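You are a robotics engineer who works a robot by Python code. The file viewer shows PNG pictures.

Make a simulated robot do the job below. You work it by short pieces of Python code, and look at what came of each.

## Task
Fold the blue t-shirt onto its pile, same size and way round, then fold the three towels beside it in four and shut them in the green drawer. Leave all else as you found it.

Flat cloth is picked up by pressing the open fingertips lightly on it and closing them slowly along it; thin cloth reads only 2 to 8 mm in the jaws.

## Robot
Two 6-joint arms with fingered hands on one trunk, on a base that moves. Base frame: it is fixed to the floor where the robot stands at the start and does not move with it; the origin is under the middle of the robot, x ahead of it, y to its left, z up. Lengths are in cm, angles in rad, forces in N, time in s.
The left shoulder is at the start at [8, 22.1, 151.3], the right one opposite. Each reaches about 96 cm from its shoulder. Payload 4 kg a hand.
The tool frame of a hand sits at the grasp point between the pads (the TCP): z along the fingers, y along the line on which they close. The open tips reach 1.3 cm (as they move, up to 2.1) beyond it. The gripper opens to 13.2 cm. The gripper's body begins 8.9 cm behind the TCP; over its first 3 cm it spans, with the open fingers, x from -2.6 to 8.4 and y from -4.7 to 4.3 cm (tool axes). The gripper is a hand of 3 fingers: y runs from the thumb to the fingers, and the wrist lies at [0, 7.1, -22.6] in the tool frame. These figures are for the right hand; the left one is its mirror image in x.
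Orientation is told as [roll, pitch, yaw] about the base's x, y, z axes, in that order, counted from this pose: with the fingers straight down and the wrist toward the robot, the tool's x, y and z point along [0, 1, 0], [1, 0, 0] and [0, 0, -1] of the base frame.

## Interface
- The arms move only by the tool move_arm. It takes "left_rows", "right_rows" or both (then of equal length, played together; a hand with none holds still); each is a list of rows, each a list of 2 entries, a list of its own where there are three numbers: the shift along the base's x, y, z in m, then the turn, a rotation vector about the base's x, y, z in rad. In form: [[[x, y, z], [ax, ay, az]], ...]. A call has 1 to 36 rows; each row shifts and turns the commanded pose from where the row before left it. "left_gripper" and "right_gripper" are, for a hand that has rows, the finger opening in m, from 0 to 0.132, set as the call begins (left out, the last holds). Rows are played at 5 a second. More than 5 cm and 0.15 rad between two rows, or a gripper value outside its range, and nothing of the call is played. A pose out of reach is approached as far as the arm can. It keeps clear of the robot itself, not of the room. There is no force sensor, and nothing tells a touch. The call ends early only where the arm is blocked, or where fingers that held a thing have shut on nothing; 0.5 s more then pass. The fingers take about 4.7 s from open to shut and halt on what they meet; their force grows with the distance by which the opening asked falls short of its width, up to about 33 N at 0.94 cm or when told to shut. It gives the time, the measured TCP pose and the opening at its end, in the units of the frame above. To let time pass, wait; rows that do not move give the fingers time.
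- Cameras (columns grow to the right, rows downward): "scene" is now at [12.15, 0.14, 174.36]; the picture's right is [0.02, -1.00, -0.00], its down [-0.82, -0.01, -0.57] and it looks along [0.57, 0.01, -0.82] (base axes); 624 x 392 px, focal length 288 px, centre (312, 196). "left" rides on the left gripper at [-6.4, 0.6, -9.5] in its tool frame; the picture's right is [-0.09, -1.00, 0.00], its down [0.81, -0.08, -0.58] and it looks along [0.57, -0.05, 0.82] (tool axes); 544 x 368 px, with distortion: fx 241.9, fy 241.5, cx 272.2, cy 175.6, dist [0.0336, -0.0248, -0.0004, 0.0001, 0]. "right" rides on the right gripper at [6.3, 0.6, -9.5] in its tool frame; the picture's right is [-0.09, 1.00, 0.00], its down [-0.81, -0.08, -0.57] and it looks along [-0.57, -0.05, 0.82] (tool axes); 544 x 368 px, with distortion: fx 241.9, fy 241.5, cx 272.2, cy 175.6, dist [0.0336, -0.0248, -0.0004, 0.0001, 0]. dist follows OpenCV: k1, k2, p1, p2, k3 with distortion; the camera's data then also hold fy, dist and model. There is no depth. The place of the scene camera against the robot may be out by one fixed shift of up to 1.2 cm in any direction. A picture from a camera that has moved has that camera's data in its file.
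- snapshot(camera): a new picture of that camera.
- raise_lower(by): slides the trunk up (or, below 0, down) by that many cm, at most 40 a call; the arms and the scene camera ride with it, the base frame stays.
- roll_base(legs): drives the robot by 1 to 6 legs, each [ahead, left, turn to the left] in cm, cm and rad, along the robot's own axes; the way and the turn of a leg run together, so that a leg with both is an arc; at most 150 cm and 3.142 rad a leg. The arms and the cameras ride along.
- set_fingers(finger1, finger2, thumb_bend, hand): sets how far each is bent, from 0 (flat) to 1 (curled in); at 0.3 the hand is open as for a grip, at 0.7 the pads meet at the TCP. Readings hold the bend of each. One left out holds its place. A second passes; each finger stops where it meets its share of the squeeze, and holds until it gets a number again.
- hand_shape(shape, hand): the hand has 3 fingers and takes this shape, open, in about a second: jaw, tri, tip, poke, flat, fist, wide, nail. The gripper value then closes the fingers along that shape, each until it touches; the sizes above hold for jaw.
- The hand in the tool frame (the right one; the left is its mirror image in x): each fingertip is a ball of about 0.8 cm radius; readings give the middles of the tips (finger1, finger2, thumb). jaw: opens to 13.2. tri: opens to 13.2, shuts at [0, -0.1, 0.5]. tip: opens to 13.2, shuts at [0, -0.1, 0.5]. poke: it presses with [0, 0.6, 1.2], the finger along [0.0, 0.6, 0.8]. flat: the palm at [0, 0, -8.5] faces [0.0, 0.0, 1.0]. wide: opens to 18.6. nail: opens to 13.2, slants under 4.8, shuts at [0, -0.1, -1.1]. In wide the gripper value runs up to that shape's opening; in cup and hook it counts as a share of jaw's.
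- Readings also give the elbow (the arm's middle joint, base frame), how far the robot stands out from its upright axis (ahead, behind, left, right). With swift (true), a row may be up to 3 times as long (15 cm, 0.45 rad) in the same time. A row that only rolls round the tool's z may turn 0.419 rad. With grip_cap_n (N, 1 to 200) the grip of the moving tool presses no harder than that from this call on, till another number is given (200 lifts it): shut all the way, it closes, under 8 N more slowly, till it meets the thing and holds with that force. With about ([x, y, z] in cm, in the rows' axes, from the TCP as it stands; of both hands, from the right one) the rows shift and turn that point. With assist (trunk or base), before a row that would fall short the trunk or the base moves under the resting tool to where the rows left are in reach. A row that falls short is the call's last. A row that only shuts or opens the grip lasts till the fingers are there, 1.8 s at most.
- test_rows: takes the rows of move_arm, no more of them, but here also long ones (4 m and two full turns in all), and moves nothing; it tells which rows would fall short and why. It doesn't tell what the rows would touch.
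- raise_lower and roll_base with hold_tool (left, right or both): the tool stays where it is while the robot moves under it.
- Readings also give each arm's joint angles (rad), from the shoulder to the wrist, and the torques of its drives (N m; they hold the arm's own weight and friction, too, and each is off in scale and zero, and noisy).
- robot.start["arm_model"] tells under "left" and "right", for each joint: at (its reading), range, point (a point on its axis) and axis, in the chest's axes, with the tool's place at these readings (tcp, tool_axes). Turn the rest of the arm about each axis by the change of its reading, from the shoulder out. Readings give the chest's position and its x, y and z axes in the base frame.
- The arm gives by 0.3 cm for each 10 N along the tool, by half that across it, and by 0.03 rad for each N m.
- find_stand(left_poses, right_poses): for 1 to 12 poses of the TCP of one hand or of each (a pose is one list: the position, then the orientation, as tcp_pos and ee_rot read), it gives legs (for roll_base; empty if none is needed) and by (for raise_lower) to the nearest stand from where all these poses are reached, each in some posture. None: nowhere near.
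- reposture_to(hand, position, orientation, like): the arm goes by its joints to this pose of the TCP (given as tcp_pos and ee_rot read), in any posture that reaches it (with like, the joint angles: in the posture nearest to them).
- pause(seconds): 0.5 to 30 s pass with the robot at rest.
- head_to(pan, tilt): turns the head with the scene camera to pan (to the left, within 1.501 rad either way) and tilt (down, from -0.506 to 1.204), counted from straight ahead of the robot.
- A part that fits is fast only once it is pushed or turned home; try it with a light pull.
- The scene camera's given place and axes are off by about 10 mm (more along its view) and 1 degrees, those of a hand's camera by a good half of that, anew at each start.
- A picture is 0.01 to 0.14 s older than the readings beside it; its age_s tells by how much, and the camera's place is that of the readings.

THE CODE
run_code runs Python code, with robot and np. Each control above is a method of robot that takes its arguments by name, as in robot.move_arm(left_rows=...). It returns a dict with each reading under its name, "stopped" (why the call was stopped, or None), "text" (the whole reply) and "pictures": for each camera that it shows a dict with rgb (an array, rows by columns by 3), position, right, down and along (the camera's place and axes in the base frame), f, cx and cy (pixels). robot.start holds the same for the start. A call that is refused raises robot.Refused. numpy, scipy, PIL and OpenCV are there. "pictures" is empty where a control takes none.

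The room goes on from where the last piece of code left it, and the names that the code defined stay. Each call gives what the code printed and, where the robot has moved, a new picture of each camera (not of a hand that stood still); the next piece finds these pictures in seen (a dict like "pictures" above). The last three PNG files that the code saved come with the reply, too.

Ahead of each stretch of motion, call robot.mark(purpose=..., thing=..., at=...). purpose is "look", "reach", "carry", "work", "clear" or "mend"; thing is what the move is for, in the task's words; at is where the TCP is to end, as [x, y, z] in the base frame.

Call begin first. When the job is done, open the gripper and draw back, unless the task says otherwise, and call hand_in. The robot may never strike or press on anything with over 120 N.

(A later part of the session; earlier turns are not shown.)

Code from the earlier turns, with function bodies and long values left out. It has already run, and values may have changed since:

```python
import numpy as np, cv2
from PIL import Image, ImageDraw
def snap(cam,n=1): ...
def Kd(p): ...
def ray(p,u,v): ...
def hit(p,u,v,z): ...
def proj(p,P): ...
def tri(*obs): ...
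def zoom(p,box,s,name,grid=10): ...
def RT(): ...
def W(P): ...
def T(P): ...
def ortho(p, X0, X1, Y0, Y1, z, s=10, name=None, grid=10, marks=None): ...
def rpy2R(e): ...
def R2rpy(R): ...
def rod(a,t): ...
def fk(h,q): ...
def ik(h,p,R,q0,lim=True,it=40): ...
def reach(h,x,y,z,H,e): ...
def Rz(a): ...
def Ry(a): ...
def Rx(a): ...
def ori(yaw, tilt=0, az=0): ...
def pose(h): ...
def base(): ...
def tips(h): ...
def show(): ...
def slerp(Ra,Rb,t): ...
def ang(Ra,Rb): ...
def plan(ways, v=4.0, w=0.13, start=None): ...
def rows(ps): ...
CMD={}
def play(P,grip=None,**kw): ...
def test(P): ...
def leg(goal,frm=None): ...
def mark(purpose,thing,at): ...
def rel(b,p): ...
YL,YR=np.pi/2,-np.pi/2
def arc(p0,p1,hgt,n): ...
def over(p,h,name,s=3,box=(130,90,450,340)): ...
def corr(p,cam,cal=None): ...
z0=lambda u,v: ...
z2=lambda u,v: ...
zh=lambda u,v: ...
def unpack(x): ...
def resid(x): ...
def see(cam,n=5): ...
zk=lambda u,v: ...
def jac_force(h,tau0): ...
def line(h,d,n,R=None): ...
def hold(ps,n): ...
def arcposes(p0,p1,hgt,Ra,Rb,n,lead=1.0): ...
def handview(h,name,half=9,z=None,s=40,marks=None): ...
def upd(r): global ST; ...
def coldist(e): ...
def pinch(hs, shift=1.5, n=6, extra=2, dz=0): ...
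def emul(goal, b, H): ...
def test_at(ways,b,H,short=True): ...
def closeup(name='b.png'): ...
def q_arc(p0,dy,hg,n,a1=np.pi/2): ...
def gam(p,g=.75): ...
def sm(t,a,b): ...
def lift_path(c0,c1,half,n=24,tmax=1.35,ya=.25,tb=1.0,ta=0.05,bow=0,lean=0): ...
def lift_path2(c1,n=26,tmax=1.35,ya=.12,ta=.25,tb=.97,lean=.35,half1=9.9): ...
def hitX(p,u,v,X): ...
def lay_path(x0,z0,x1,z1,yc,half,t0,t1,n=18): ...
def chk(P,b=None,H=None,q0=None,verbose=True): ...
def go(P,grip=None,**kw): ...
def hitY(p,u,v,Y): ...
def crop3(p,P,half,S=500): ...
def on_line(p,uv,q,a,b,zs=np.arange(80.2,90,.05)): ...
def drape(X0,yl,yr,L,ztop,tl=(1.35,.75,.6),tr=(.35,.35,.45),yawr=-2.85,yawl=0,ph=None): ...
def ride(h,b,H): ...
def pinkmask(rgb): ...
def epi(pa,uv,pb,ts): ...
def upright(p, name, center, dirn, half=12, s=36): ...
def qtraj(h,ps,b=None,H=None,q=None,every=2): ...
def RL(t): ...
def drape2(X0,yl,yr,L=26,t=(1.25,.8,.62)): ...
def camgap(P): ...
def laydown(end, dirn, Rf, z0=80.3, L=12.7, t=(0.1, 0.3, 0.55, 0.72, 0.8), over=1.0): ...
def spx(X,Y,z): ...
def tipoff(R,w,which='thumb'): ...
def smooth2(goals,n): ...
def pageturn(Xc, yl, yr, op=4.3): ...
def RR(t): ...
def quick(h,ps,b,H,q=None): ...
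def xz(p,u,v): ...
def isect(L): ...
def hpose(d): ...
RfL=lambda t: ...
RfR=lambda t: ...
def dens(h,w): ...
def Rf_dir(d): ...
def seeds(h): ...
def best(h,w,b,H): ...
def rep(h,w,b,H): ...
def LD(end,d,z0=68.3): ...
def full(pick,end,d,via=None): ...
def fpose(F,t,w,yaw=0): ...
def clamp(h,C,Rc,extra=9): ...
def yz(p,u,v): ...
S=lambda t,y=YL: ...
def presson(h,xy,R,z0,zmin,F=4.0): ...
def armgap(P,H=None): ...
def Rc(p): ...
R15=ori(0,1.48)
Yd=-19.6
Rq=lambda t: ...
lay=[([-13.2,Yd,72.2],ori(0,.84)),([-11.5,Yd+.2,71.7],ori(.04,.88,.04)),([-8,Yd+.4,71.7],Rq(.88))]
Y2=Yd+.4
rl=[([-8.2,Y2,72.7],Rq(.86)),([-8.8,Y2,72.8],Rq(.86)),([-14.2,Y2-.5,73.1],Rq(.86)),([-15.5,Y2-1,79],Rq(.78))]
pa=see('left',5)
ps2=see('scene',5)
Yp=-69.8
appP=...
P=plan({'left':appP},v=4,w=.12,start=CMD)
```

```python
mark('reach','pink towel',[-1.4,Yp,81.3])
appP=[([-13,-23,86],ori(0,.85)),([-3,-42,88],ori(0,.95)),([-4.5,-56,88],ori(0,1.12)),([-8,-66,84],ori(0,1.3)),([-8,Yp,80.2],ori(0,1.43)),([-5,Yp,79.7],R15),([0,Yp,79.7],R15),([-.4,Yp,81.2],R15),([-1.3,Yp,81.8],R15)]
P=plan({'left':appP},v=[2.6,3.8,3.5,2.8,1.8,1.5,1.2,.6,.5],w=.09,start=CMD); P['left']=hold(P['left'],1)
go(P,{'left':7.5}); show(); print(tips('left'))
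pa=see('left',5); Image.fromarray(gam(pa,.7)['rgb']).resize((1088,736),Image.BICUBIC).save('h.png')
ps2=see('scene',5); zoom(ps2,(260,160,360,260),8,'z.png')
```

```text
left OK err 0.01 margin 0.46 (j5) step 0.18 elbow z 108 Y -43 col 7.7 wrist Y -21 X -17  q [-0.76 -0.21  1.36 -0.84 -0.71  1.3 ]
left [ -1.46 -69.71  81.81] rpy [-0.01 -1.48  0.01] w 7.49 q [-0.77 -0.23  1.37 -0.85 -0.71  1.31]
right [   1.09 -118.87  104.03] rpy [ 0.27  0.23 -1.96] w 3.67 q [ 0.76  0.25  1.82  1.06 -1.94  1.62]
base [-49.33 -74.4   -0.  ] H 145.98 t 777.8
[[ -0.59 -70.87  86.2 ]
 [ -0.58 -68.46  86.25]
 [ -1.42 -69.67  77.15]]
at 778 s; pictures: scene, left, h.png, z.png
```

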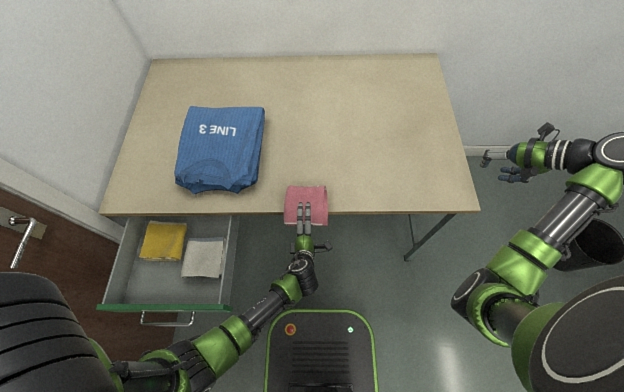

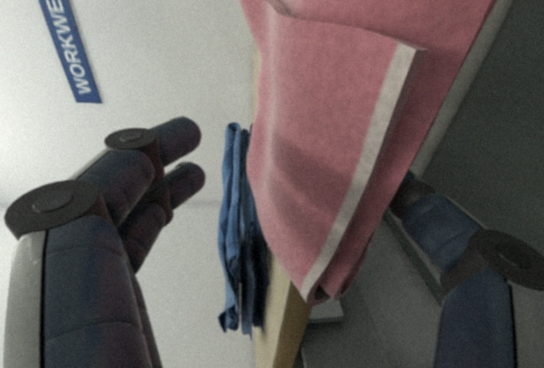

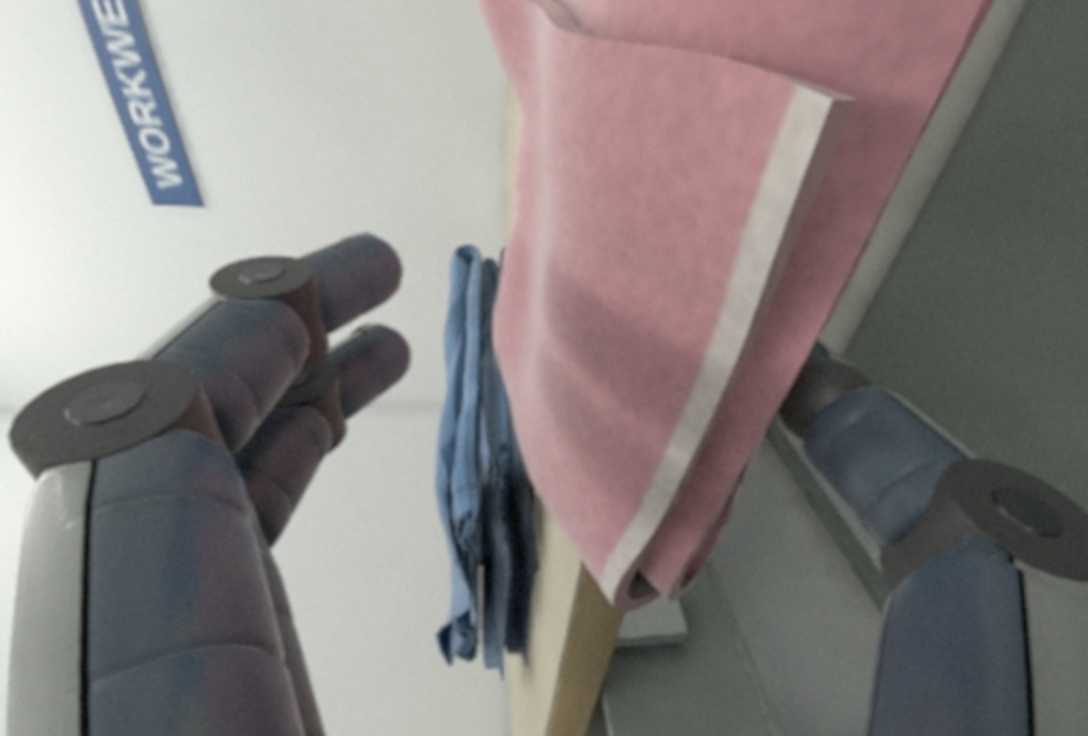

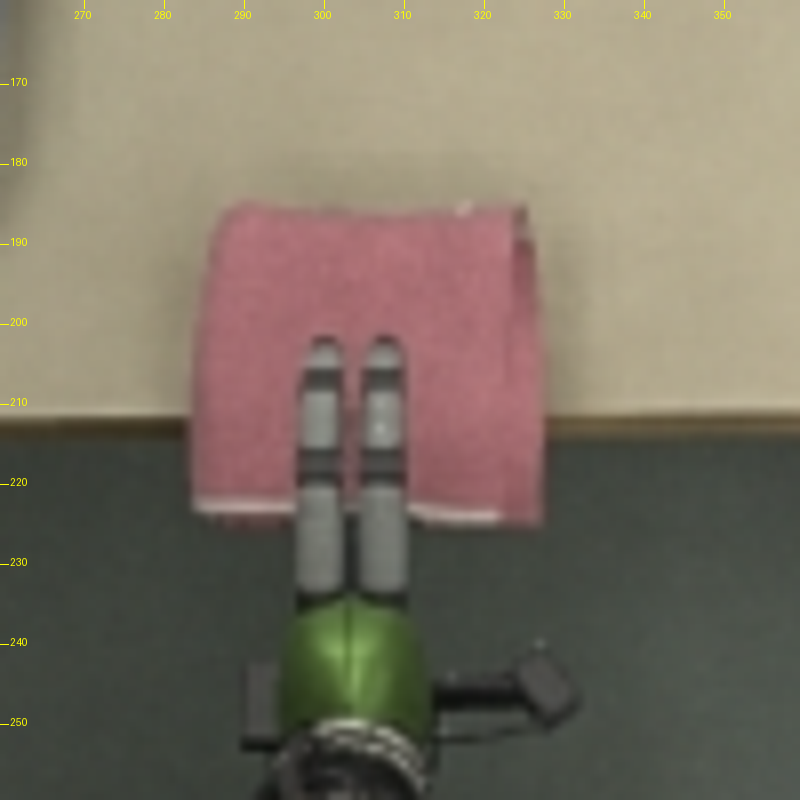

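```python
P=plan({'left':[([-1.35,Yp,81.3],R15)]},v=.06,start=CMD); P['left']=hold(P['left'],5)
go(P,{'left':0}); show(); print(tips('left'))
pa=see('left',5); zoom(gam(pa,.6),(200,0,440,330),3,'z.png')
mark('carry','pink towel',[-21.3,-20,72.2])
P=plan({'left':[([-1.3,Yp,83],ori(0,1.4)),([-.8,Yp,86.5],ori(0,1.15))]},v=[.8,1.2],w=.07,start=CMD); go(P); show(); print(tips('left'))
pa=see('left',5); zoom(gam(pa,.6),(200,0,440,330),3,'h.png')
```

```text
left OK err 0.00 margin 0.94 (j2) step 0.00 elbow z 109 Y -49 col 16.0 wrist Y -70 X -23  q [-0.77 -0.21  1.33 -0.86 -0.7   1.32]
left [ -1.49 -69.72  81.33] rpy [-0.   -1.48  0.  ] w 0.43 q [-0.77 -0.22  1.34 -0.87 -0.7   1.33]
right [   1.09 -118.88  104.02] rpy [ 0.27  0.23 -1.96] w 3.67 q [ 0.76  0.25  1.82  1.06 -1.94  1.62]
base [-49.33 -74.4   -0.  ] H 145.98 t 783.7
[[ -0.76 -70.92  82.31]
 [ -0.8  -68.58  81.95]
 [ -1.26 -69.71  79.97]]
  left OK err 0.00 margin 0.84 (j3) step 0.12 elbow z 109 Y -49 col 15.6 wrist Y -70 X -19  q [-0.65 -0.23  1.72 -0.3  -1.14  0.73]
left [ -0.99 -69.78  86.44] rpy [ 0.   -1.15 -0.  ] w 0.46 q [-0.66 -0.25  1.74 -0.3  -1.13  0.74]
right [   1.11 -118.88  104.01] rpy [ 0.27  0.23 -1.96] w 3.67 q [ 0.76  0.25  1.82  1.06 -1.94  1.62]
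base [-49.33 -74.4   -0.  ] H 145.98 t 785.7
[[ -0.17 -71.01  87.03]
 [ -0.22 -68.56  86.8 ]
 [ -1.19 -69.73  85.03]]
at 786 s; pictures: scene, left, z.png, h.png
```

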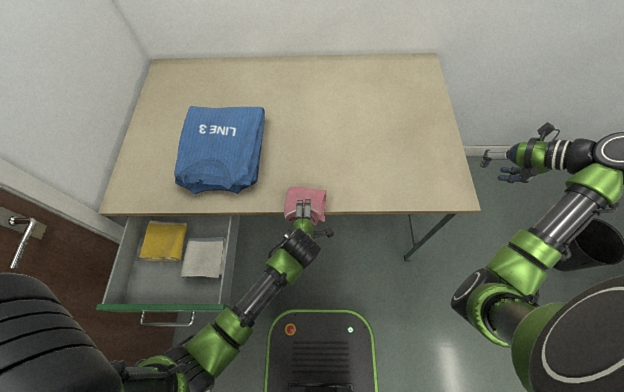

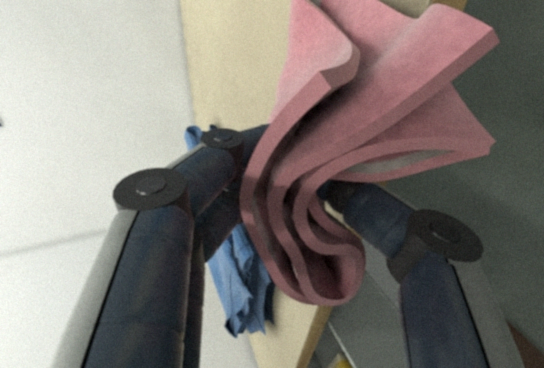

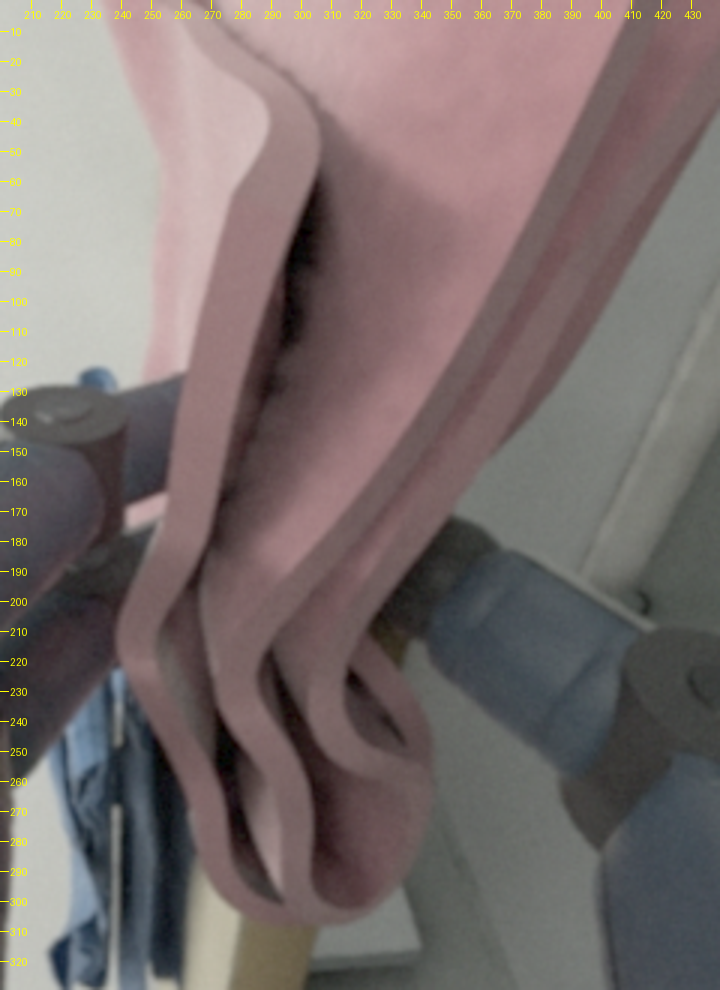

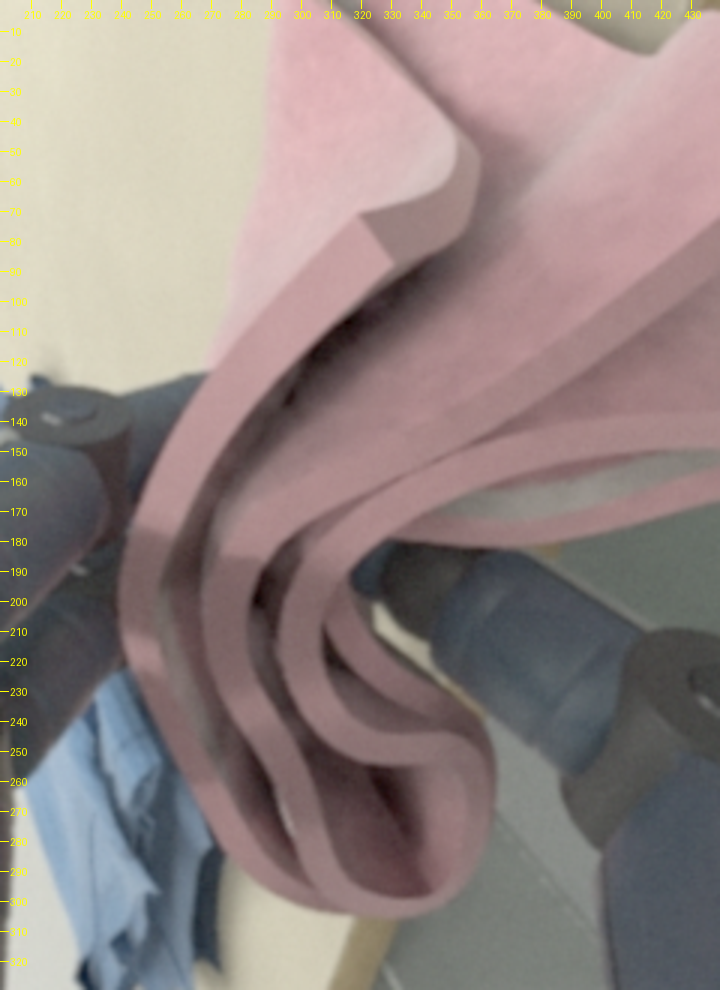

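```python
Xp=-21.3
S=lambda t,y=YL: ori(y,t,y)
carry=[([-1.5,-69,92],ori(0,.95)),([-4,-60,94],ori(0,.8)),([-5.5,-44,93],S(.72,.2)),([-9,-32,92],S(.68,.65)),([-16,-21,91],S(.66,1.2)),([Xp,-16.8,89],S(.64)),([Xp,-16.3,84],S(.62)),([Xp,-15,81],S(.62))]
P=plan({'left':carry},v=[1.8,2.6,3.3,3.3,3,2.2,1.8,1.3],w=.1,start=CMD); go(P); show()
pa=see('left',3); Image.fromarray(gam(pa,.7)['rgb']).resize((1088,736),Image.BICUBIC).save('h.png')
ps2=see('scene',5); zoom(gam(ps2,.8),(80,190,240,330),7,'z.png')
```

```text
left OK err 0.02 margin 0.15 (j5) step 0.11 elbow z 108 Y -49 col 10.2 wrist Y -22 X -15  q [ 0.98 -0.05  1.59  0.04 -1.6   0.59]
left [-21.49 -14.87  81.04] rpy [ 0.   -0.63  1.57] w 0.38 q [ 0.99 -0.05  1.59  0.04 -1.6   0.58]
right [   1.1  -118.78  104.05] rpy [ 0.27  0.23 -1.96] w 3.67 q [ 0.76  0.25  1.83  1.06 -1.94  1.62]
base [-49.33 -74.4   -0.  ] H 145.98 t 793.1
at 793 s; pictures: scene, left, h.png, z.png
```

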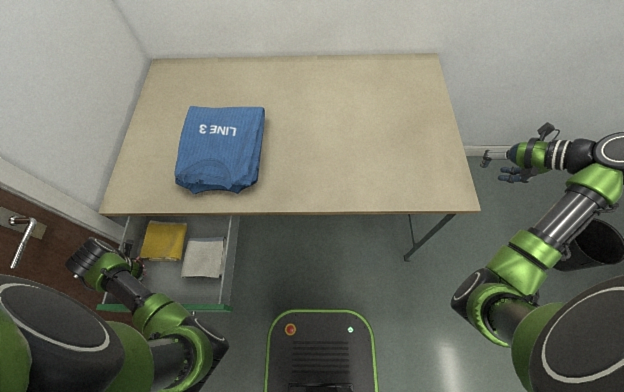

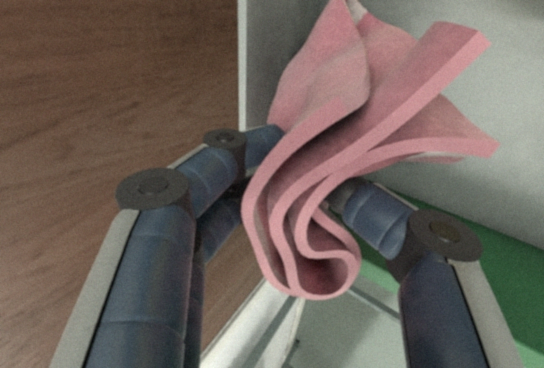

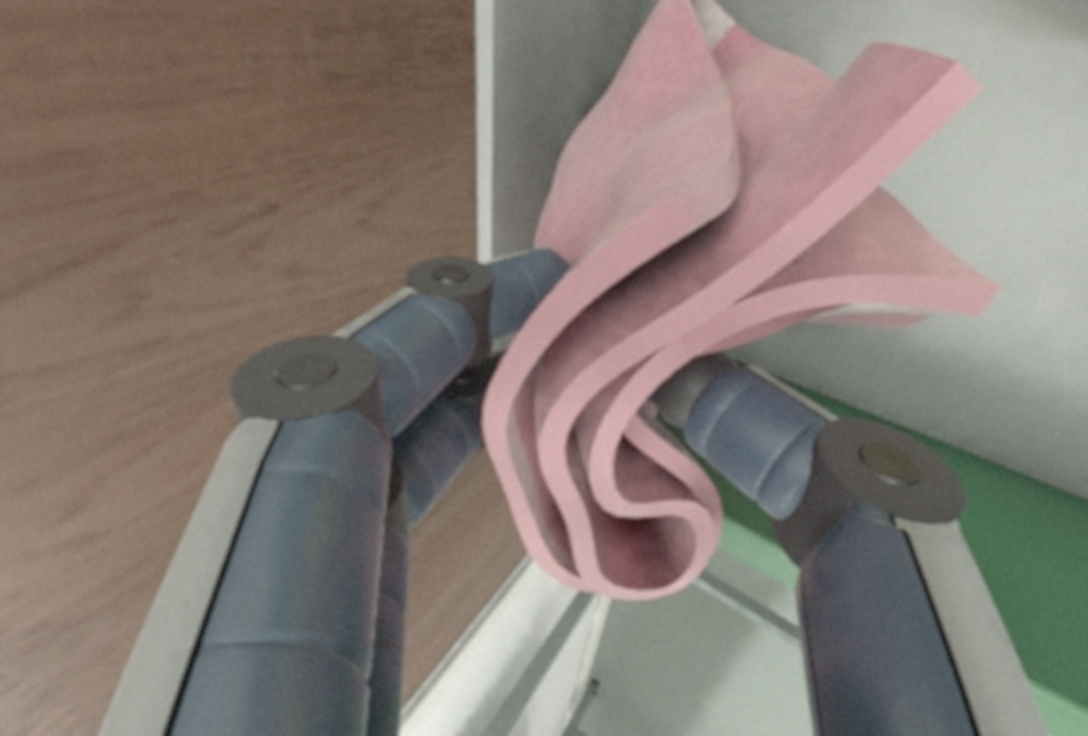

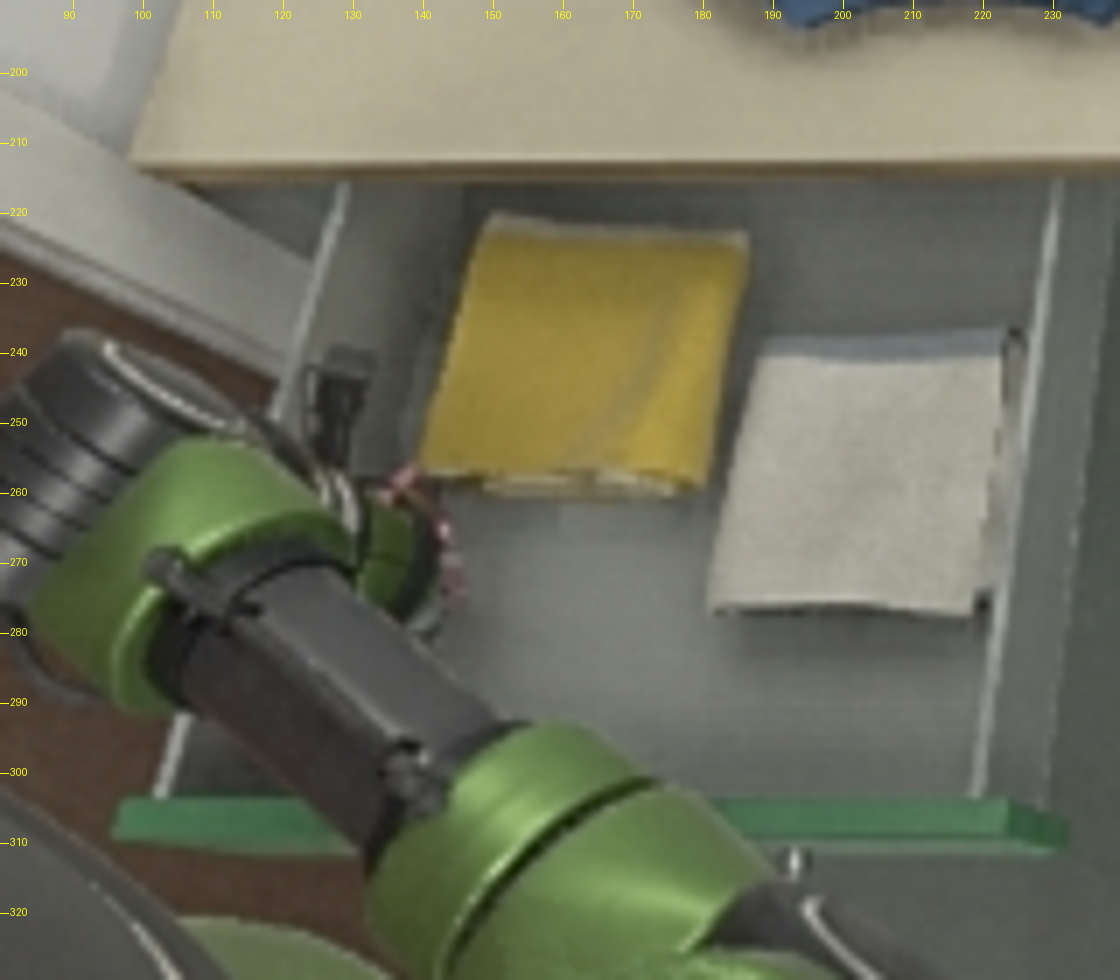

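```python
lay=[([Xp,-14.8,79.8],S(.64)),([Xp,-17.5,77.6],S(.68)),([Xp,-20.7,75.4],S(.74)),([Xp,-23.4,73.8],S(.79))]
P=plan({'left':lay},v=[.8,1.1,1.1,1.0],w=.08,start=CMD); go(P); show(); print(tips('left'))
pa=see('left',3); Image.fromarray(gam(pa,.7)['rgb']).resize((1088,736),Image.BICUBIC).save('h.png')
ps2=see('scene',5); zoom(gam(ps2,.8),(80,190,240,330),7,'z.png')
```

```text
left OK err 0.02 margin 0.40 (j5) step 0.03 elbow z 108 Y -51 col 11.4 wrist Y -22 X -21  q [ 0.73 -0.22  1.49 -0.07 -1.21  0.87]
left [-21.53 -23.33  73.77] rpy [-0.   -0.79  1.57] w 0.41 q [ 0.74 -0.23  1.5  -0.07 -1.2   0.85]
right [   1.1  -118.83  104.04] rpy [ 0.27  0.23 -1.96] w 3.67 q [ 0.76  0.25  1.82  1.06 -1.94  1.62]
base [-49.33 -74.4   -0.  ] H 145.98 t 796.6
[[-20.37 -22.39  74.01]
 [-22.75 -22.48  73.83]
 [-21.51 -23.92  72.61]]
at 797 s; pictures: scene, left, h.png, z.png
```

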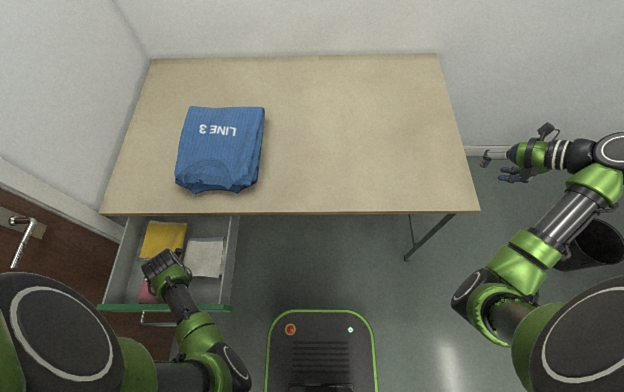

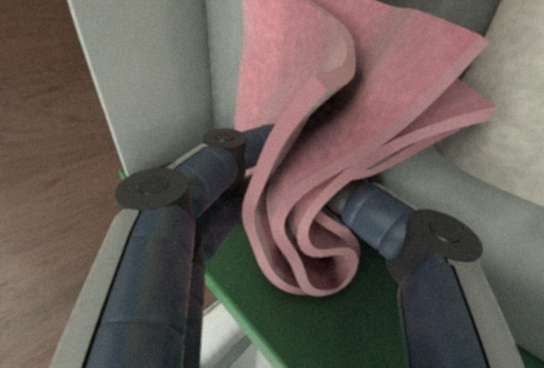

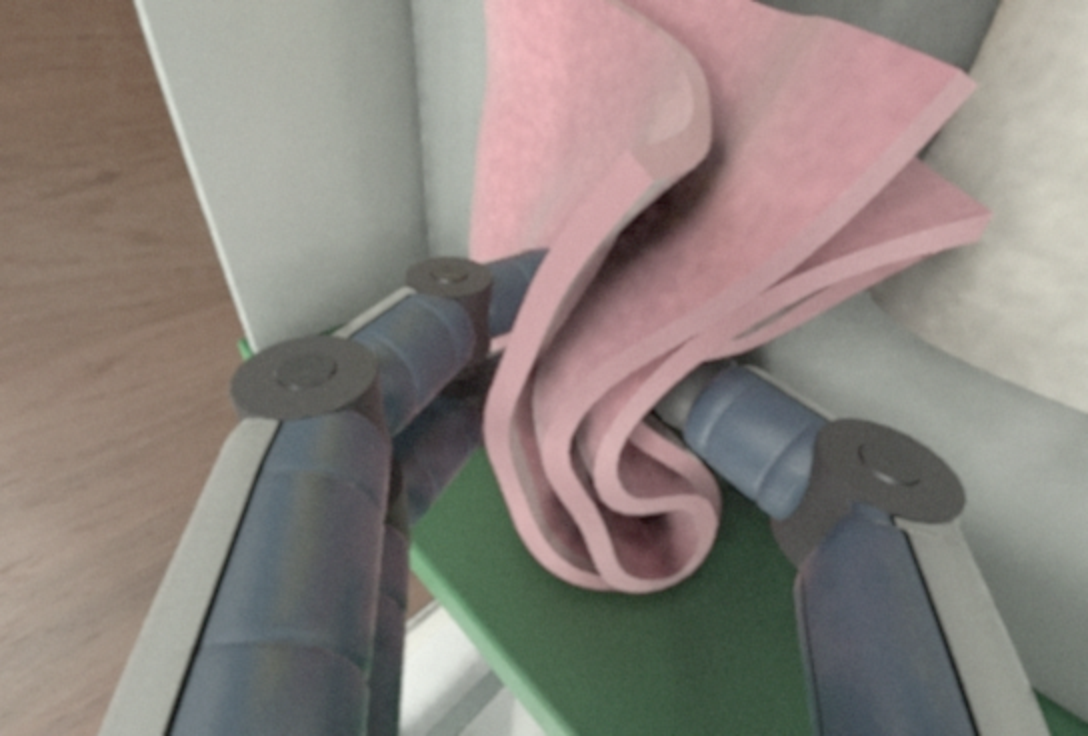

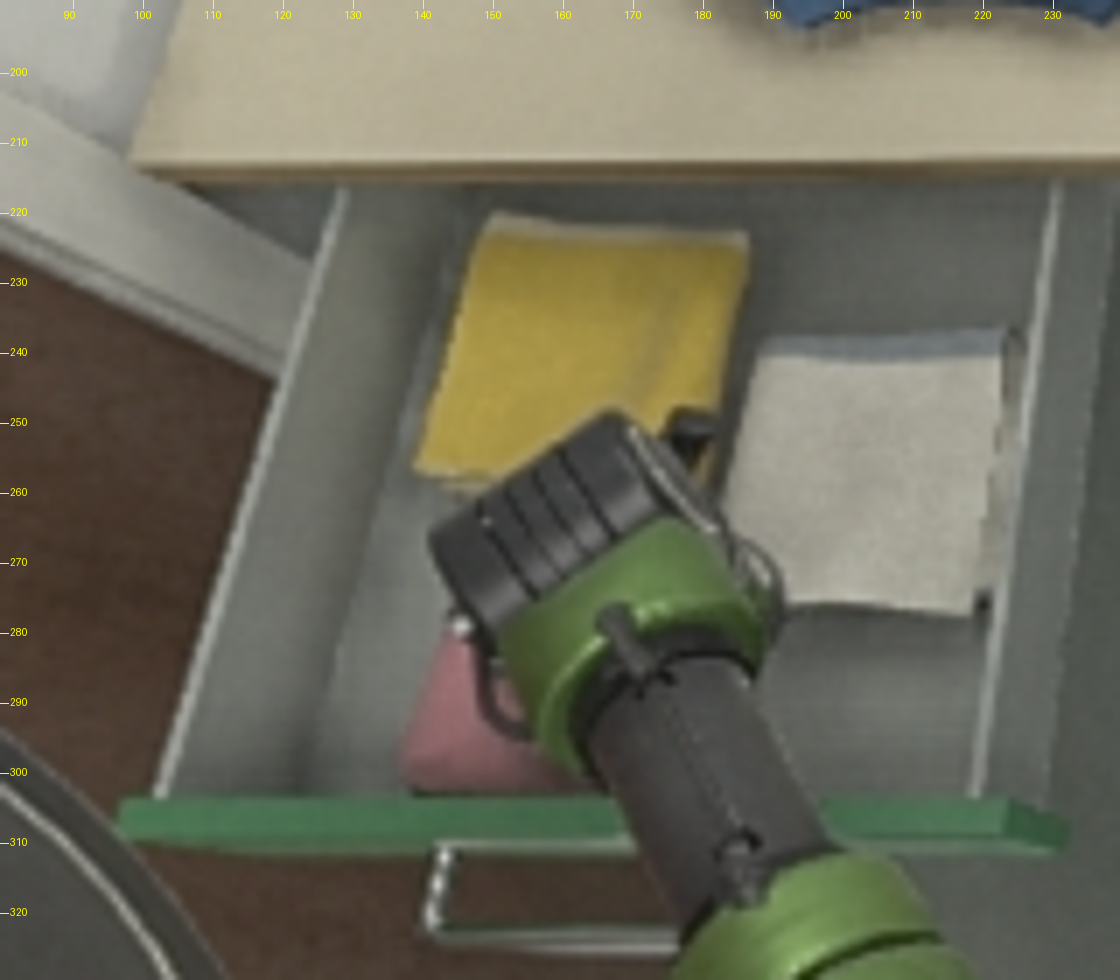

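```python
y2=YL-.05
lay=[([Xp,-22.9,72.4],S(.84)),([Xp+.2,-20.3,71.8],S(.87,y2))]
P=plan({'left':lay},v=[.5,.65],w=.05,start=CMD); go(P); print(tips('left'))
pa=see('left',3); Image.fromarray(gam(pa,.7)['rgb']).save('o.png')
rl=[([Xp+.2,-20.5,72.7],S(.85,y2)),([Xp+.1,-21.1,72.8],S(.85,y2)),([Xp-.6,-26.2,73.2],S(.82,y2)),([Xp-.6,-27.2,80],S(.76,y2))]
mark('clear','pink towel',rl[-1][0])
P=plan({'left':rl},v=[.21,.21,.8,2],w=.08,start=CMD); go(P,{'left':4.6}); show(); print(tips('left'))
pa=see('left',5); Image.fromarray(gam(pa,.7)['rgb']).resize((1088,736),Image.BICUBIC).save('h.png')
ps2=see('scene',5); zoom(gam(ps2,.8),(80,190,240,330),7,'z.png')
```

```text
left OK err 0.02 margin 0.80 (j5) step 0.03 elbow z 108 Y -54 col 11.4 wrist Y -33 X -21  q [ 0.78 -0.17  1.34 -0.14 -1.05  0.8 ]
[[-20.11 -19.41  72.09]
 [-22.49 -19.38  71.9 ]
 [-21.31 -20.78  70.58]]
  left OK err 0.01 margin 0.61 (j5) step 0.08 elbow z 108 Y -54 col 6.6 wrist Y -33 X -22  q [ 0.66 -0.35  1.79 -0.05 -1.4   0.87]
left [-22.08 -27.17  80.  ] rpy [-0.   -0.76  1.52] w 4.7 q [ 0.68 -0.36  1.8  -0.05 -1.39  0.85]
right [   1.09 -118.85  104.03] rpy [ 0.27  0.23 -1.96] w 3.67 q [ 0.76  0.25  1.82  1.06 -1.94  1.62]
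base [-49.33 -74.4   -0.  ] H 145.98 t 803.2
[[-20.72 -24.67  81.83]
 [-23.22 -24.52  81.79]
 [-22.2  -29.2   77.46]]
at 803 s; pictures: scene, left, o.png, h.png, z.png
```

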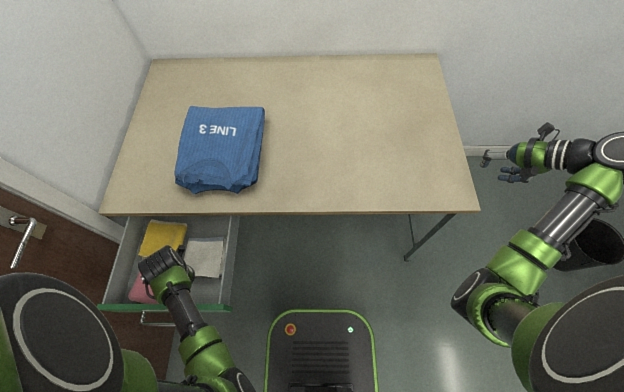

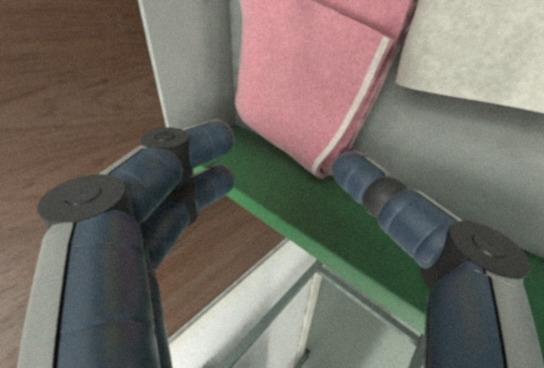

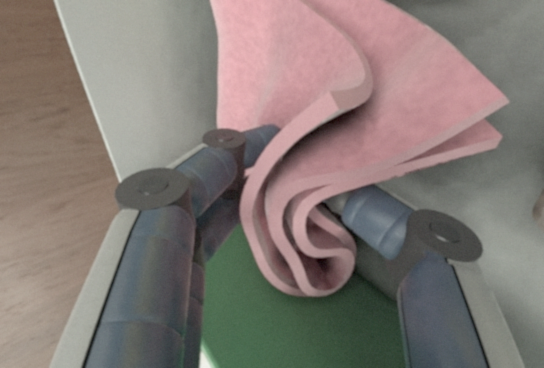

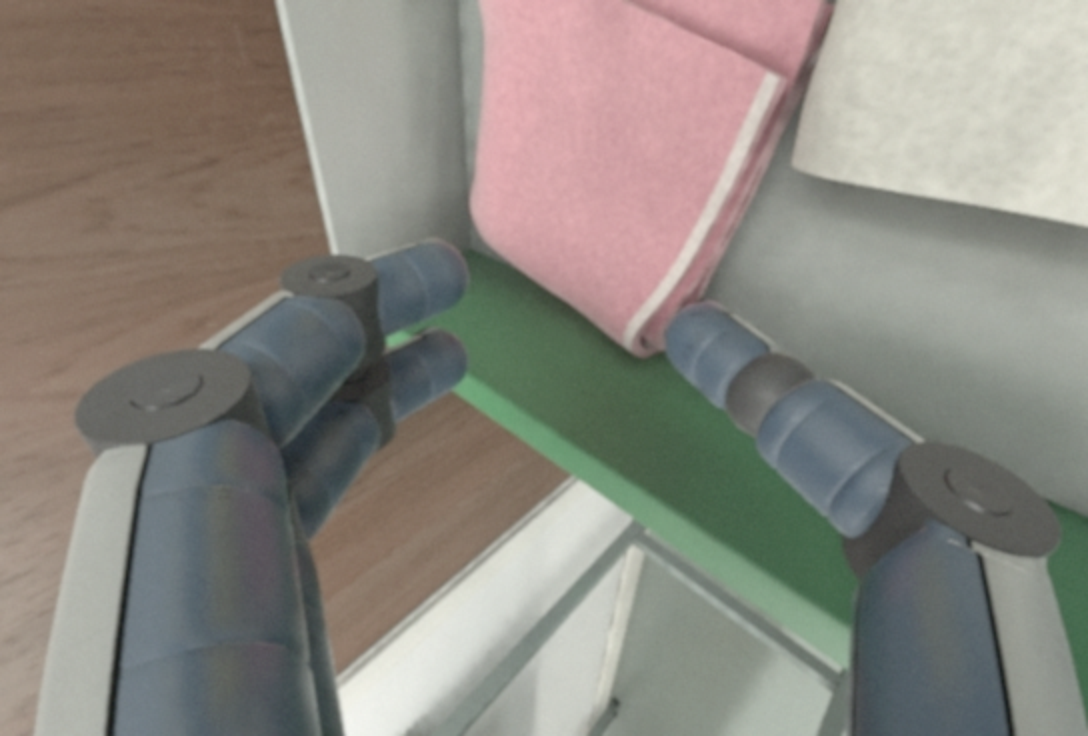

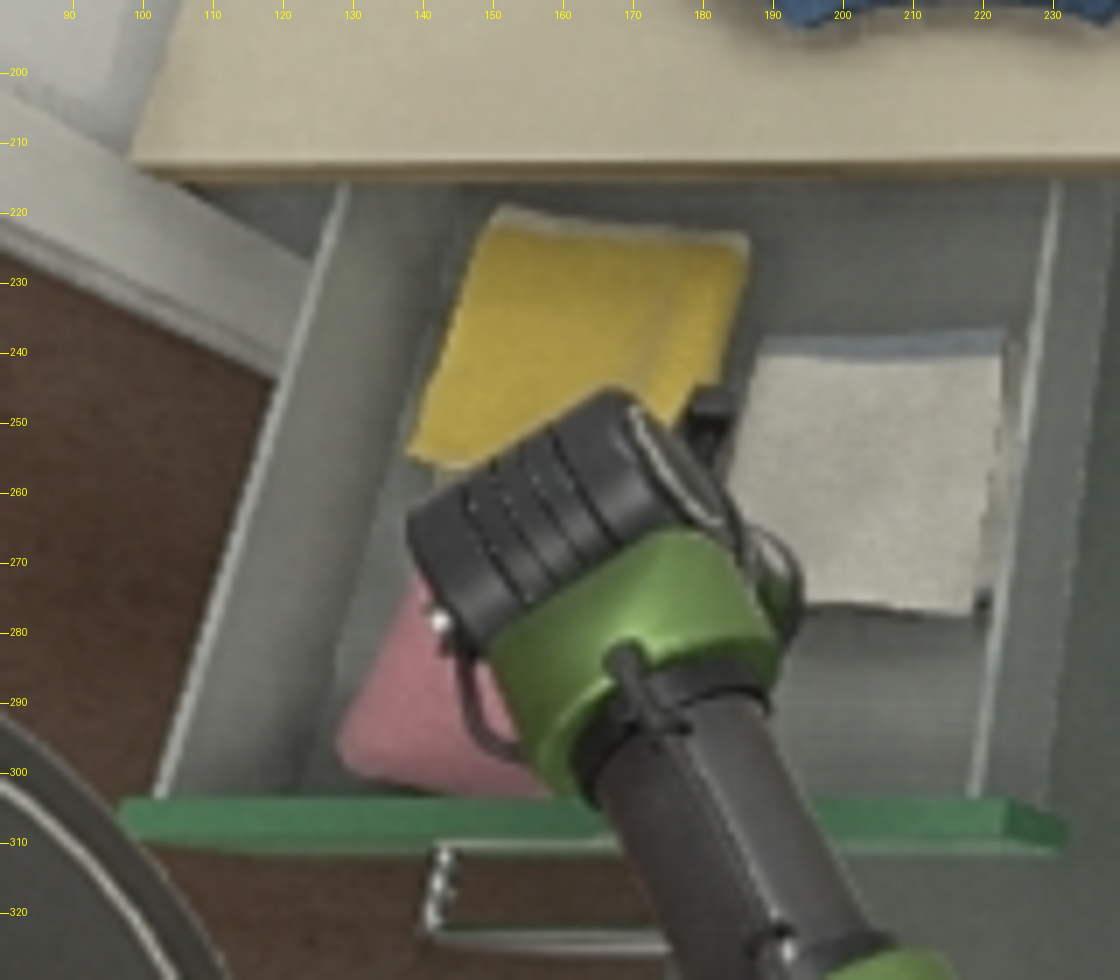

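```python
Yh=-24.5
w1=[([-25,-25.5,85],S(.68,1.2)),([-33,-23.5,85],S(.6,.5)),([-38.3,Yh,81],ori(0,.56))]
w2=[([-38.5,Yh,74],ori(0,.56)),([-38.2,Yh,69.8],ori(0,.58)),([-28,Yh,69.8],ori(0,.72)),([-16,Yh,69.8],ori(0,.85)),([-7,Yh,69.8],ori(0,.85))]
chk(plan({'left':w1+w2},v=3,w=.12,start=CMD))
P=plan({'left':w1},v=[2.2,2.6,2.2],w=.13,start=CMD)
mark('reach','green drawer',[-38.2,Yh,69.8])
go(P,{'left':.5}); show()
pa=see('left',5); Image.fromarray(gam(pa,.7)['rgb']).resize((1088,736),Image.BICUBIC).save('h.png')
ps2=see('scene',7); zoom(gam(ps2,.8),(90,200,240,335),7,'z.png')
ortho(gam(ps2,.8),-34,6,-50,-4,70.6,20,'o.png',grid=5)
```

```text
left OK err 0.00 margin 0.18 (j1) step 0.22 elbow z 108 Y -47 col 5.4 wrist Y -24 X -19  q [ 0.9   0.08  1.02  0.14 -1.01 -0.97]
  left OK err 0.00 margin 0.19 (j1) step 0.22 elbow z 109 Y -58 col 5.4 wrist Y -24 X -23  q [ 1.68 -0.26  1.8  -0.14 -1.52 -1.67]
Traceback (most recent call last):
  File "code260", line 7, in <module>
    go(P,{'left':.5}); show()
    ~~^^^^^^^^^^^^^^^
  File "code62", line 20, in go
    assert 'every row is in reach' in t, t
           ^^^^^^^^^^^^^^^^^^^^^^^^^^^^
AssertionError: left hand would fall short: row 2, 3, 4, 5, 6, 7, 8, 9, 10, 11, 12, 13 (row 2: the arm would meet the robot's body; short by 0.4 cm and 0.017 rad; another posture of the arm reaches the last pose; with assist the robot looks for a place from which the rows are in reach)
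left fingertips at the last pose, as now bent (base frame): [[45.2, 6.2, 82.2], [45.5, 8.5, 82.2], [40.0, 8.2, 78.9]]
at 803 s; pictures: scene
```

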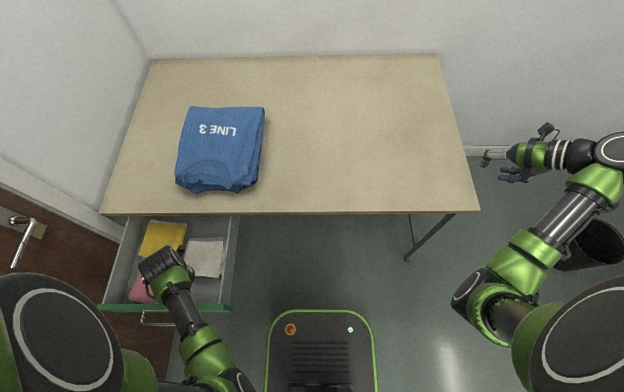

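```python
w1=[([-22.5,-22.5,85],S(.66,1.2)),([-31,-20.5,85],S(.58,.55)),([-38.3,Yh+1,81],ori(0,.56))]
P=plan({'left':w1},v=[2.2,2.6,2.2],w=.13,start=CMD)
go(P,{'left':.5}); show()
pa=see('left',5); Image.fromarray(gam(pa,.7)['rgb']).resize((1088,736),Image.BICUBIC).save('h.png')
ps2=see('scene',7); zoom(gam(ps2,.8),(90,200,240,335),7,'z.png')
ortho(gam(ps2,.8),-34,6,-50,-4,70.6,20,'o.png',grid=5)
```

```text
left OK err 0.00 margin 0.19 (j1) step 0.19 elbow z 109 Y -57 col 6.6 wrist Y -23 X -23  q [ 1.67 -0.24  1.78 -0.14 -1.53 -1.67]
left [-38.47 -23.44  81.  ] rpy [ 0.   -0.56 -0.  ] w 0.41 q [ 1.69 -0.23  1.77 -0.13 -1.53 -1.68]
right [   1.12 -118.82  104.04] rpy [ 0.26  0.23 -1.96] w 3.67 q [ 0.76  0.25  1.82  1.06 -1.94  1.62]
base [-49.33 -74.4   -0.  ] H 145.98 t 806.7
at 807 s; pictures: scene, left, h.png, z.png, o.png
```

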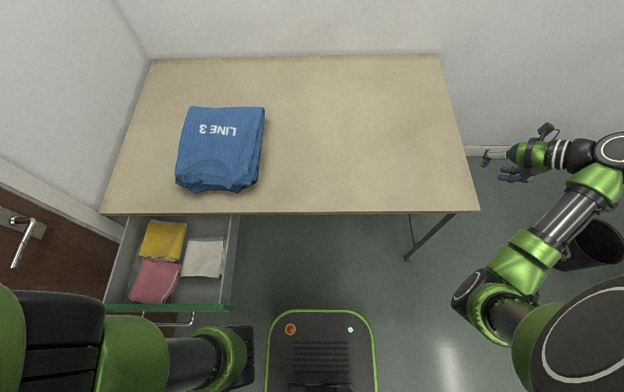

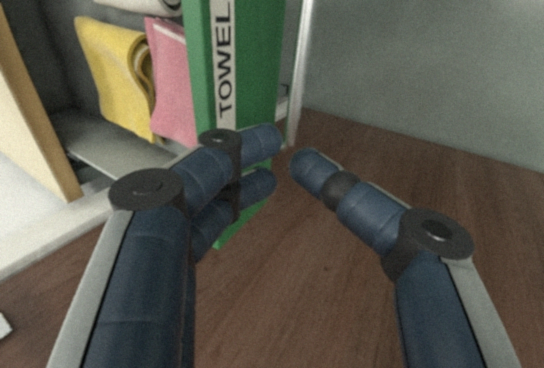

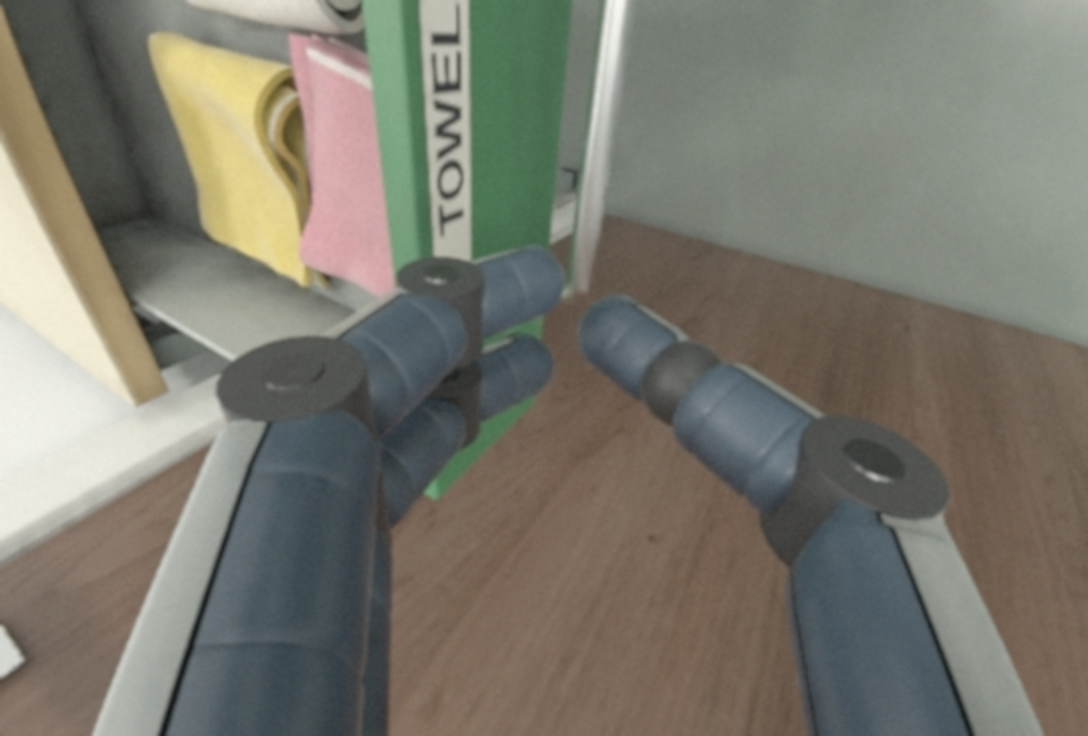

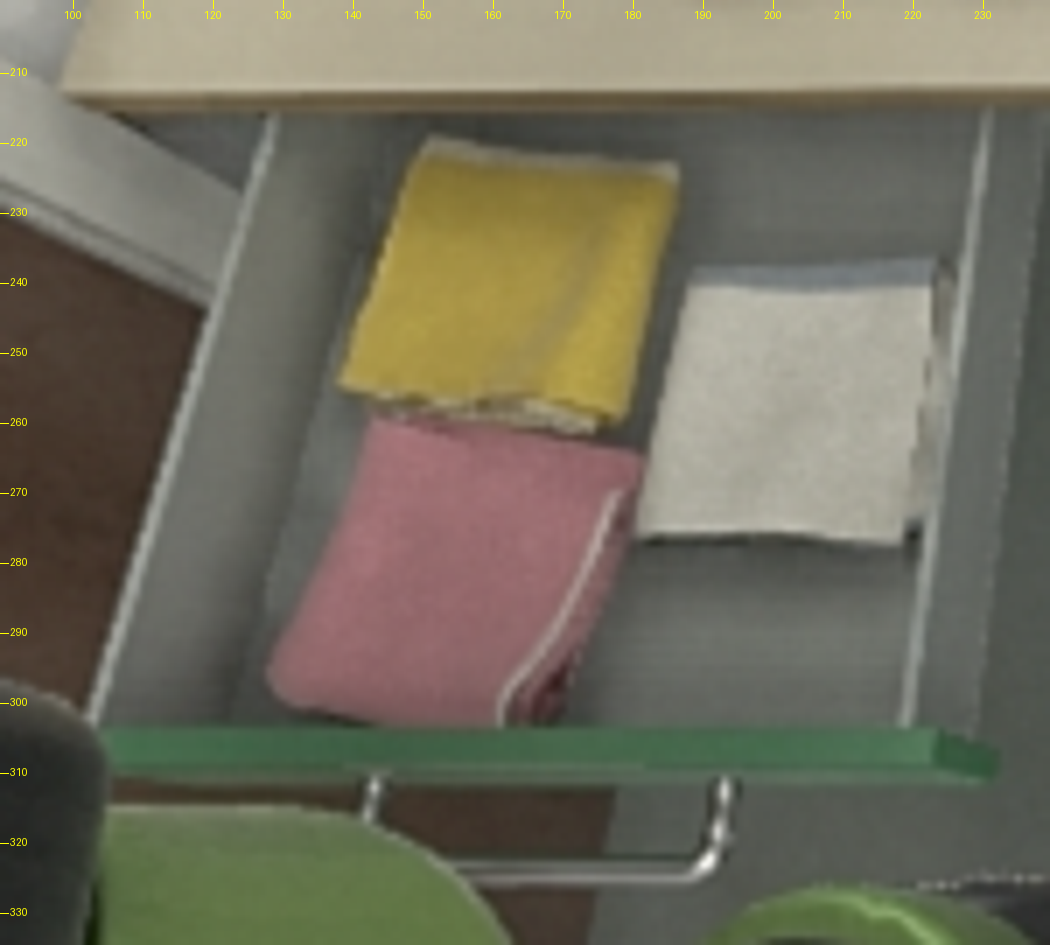

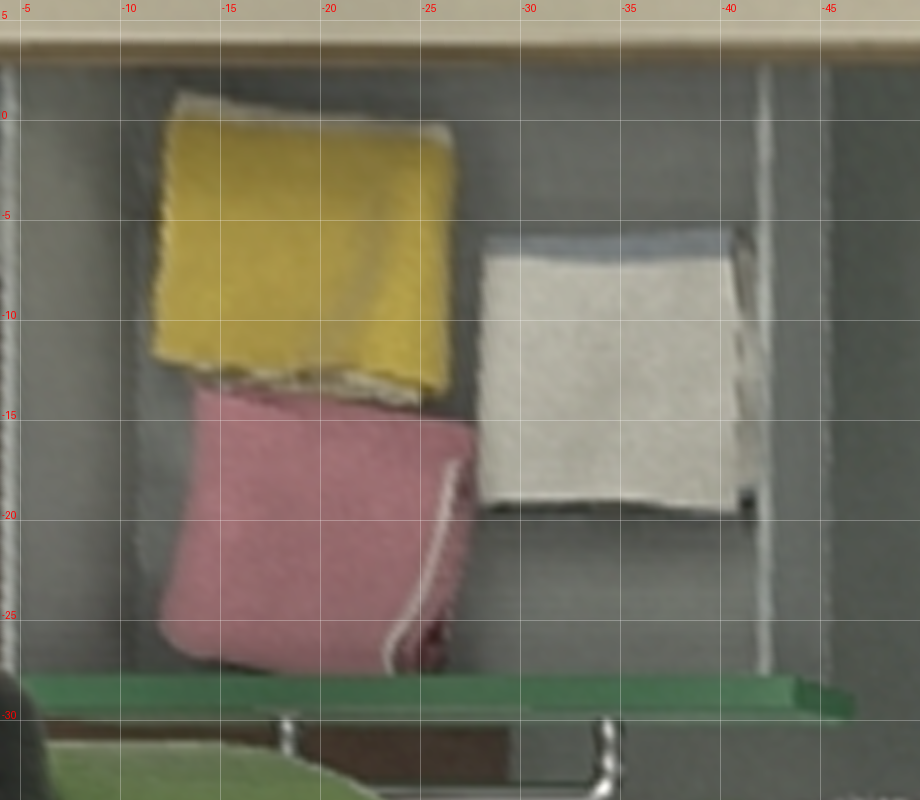

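```python
pa=see('left',9); zoom(gam(pa,.7),(60,0,210,160),6,'h.png')
ps2=see('scene',9); zoom(gam(ps2,.7),(120,240,200,312),13,'z.png')
for X in (-12,-13,-14): print(X,[np.round(hitX(pa,u,v,X),1) for u,v in ((129,52),(145,33),(150,142),(152,70))])
```

```text
-12 [array([-12. , -24. ,  71.4]), array([-12. , -25.8,  68.9]), array([-12. , -12.3,  71.6]), array([-12. , -21.7,  68.9])]
-13 [array([-13. , -24.2,  72. ]), array([-13. , -25.9,  69.5]), array([-13. , -12.9,  72.2]), array([-13. , -21.9,  69.6])]
-14 [array([-14. , -24.3,  72.6]), array([-14. , -26.1,  70.2]), array([-14. , -13.4,  72.8]), array([-14. , -22.2,  70.3])]
at 807 s; pictures: h.png, z.png
```

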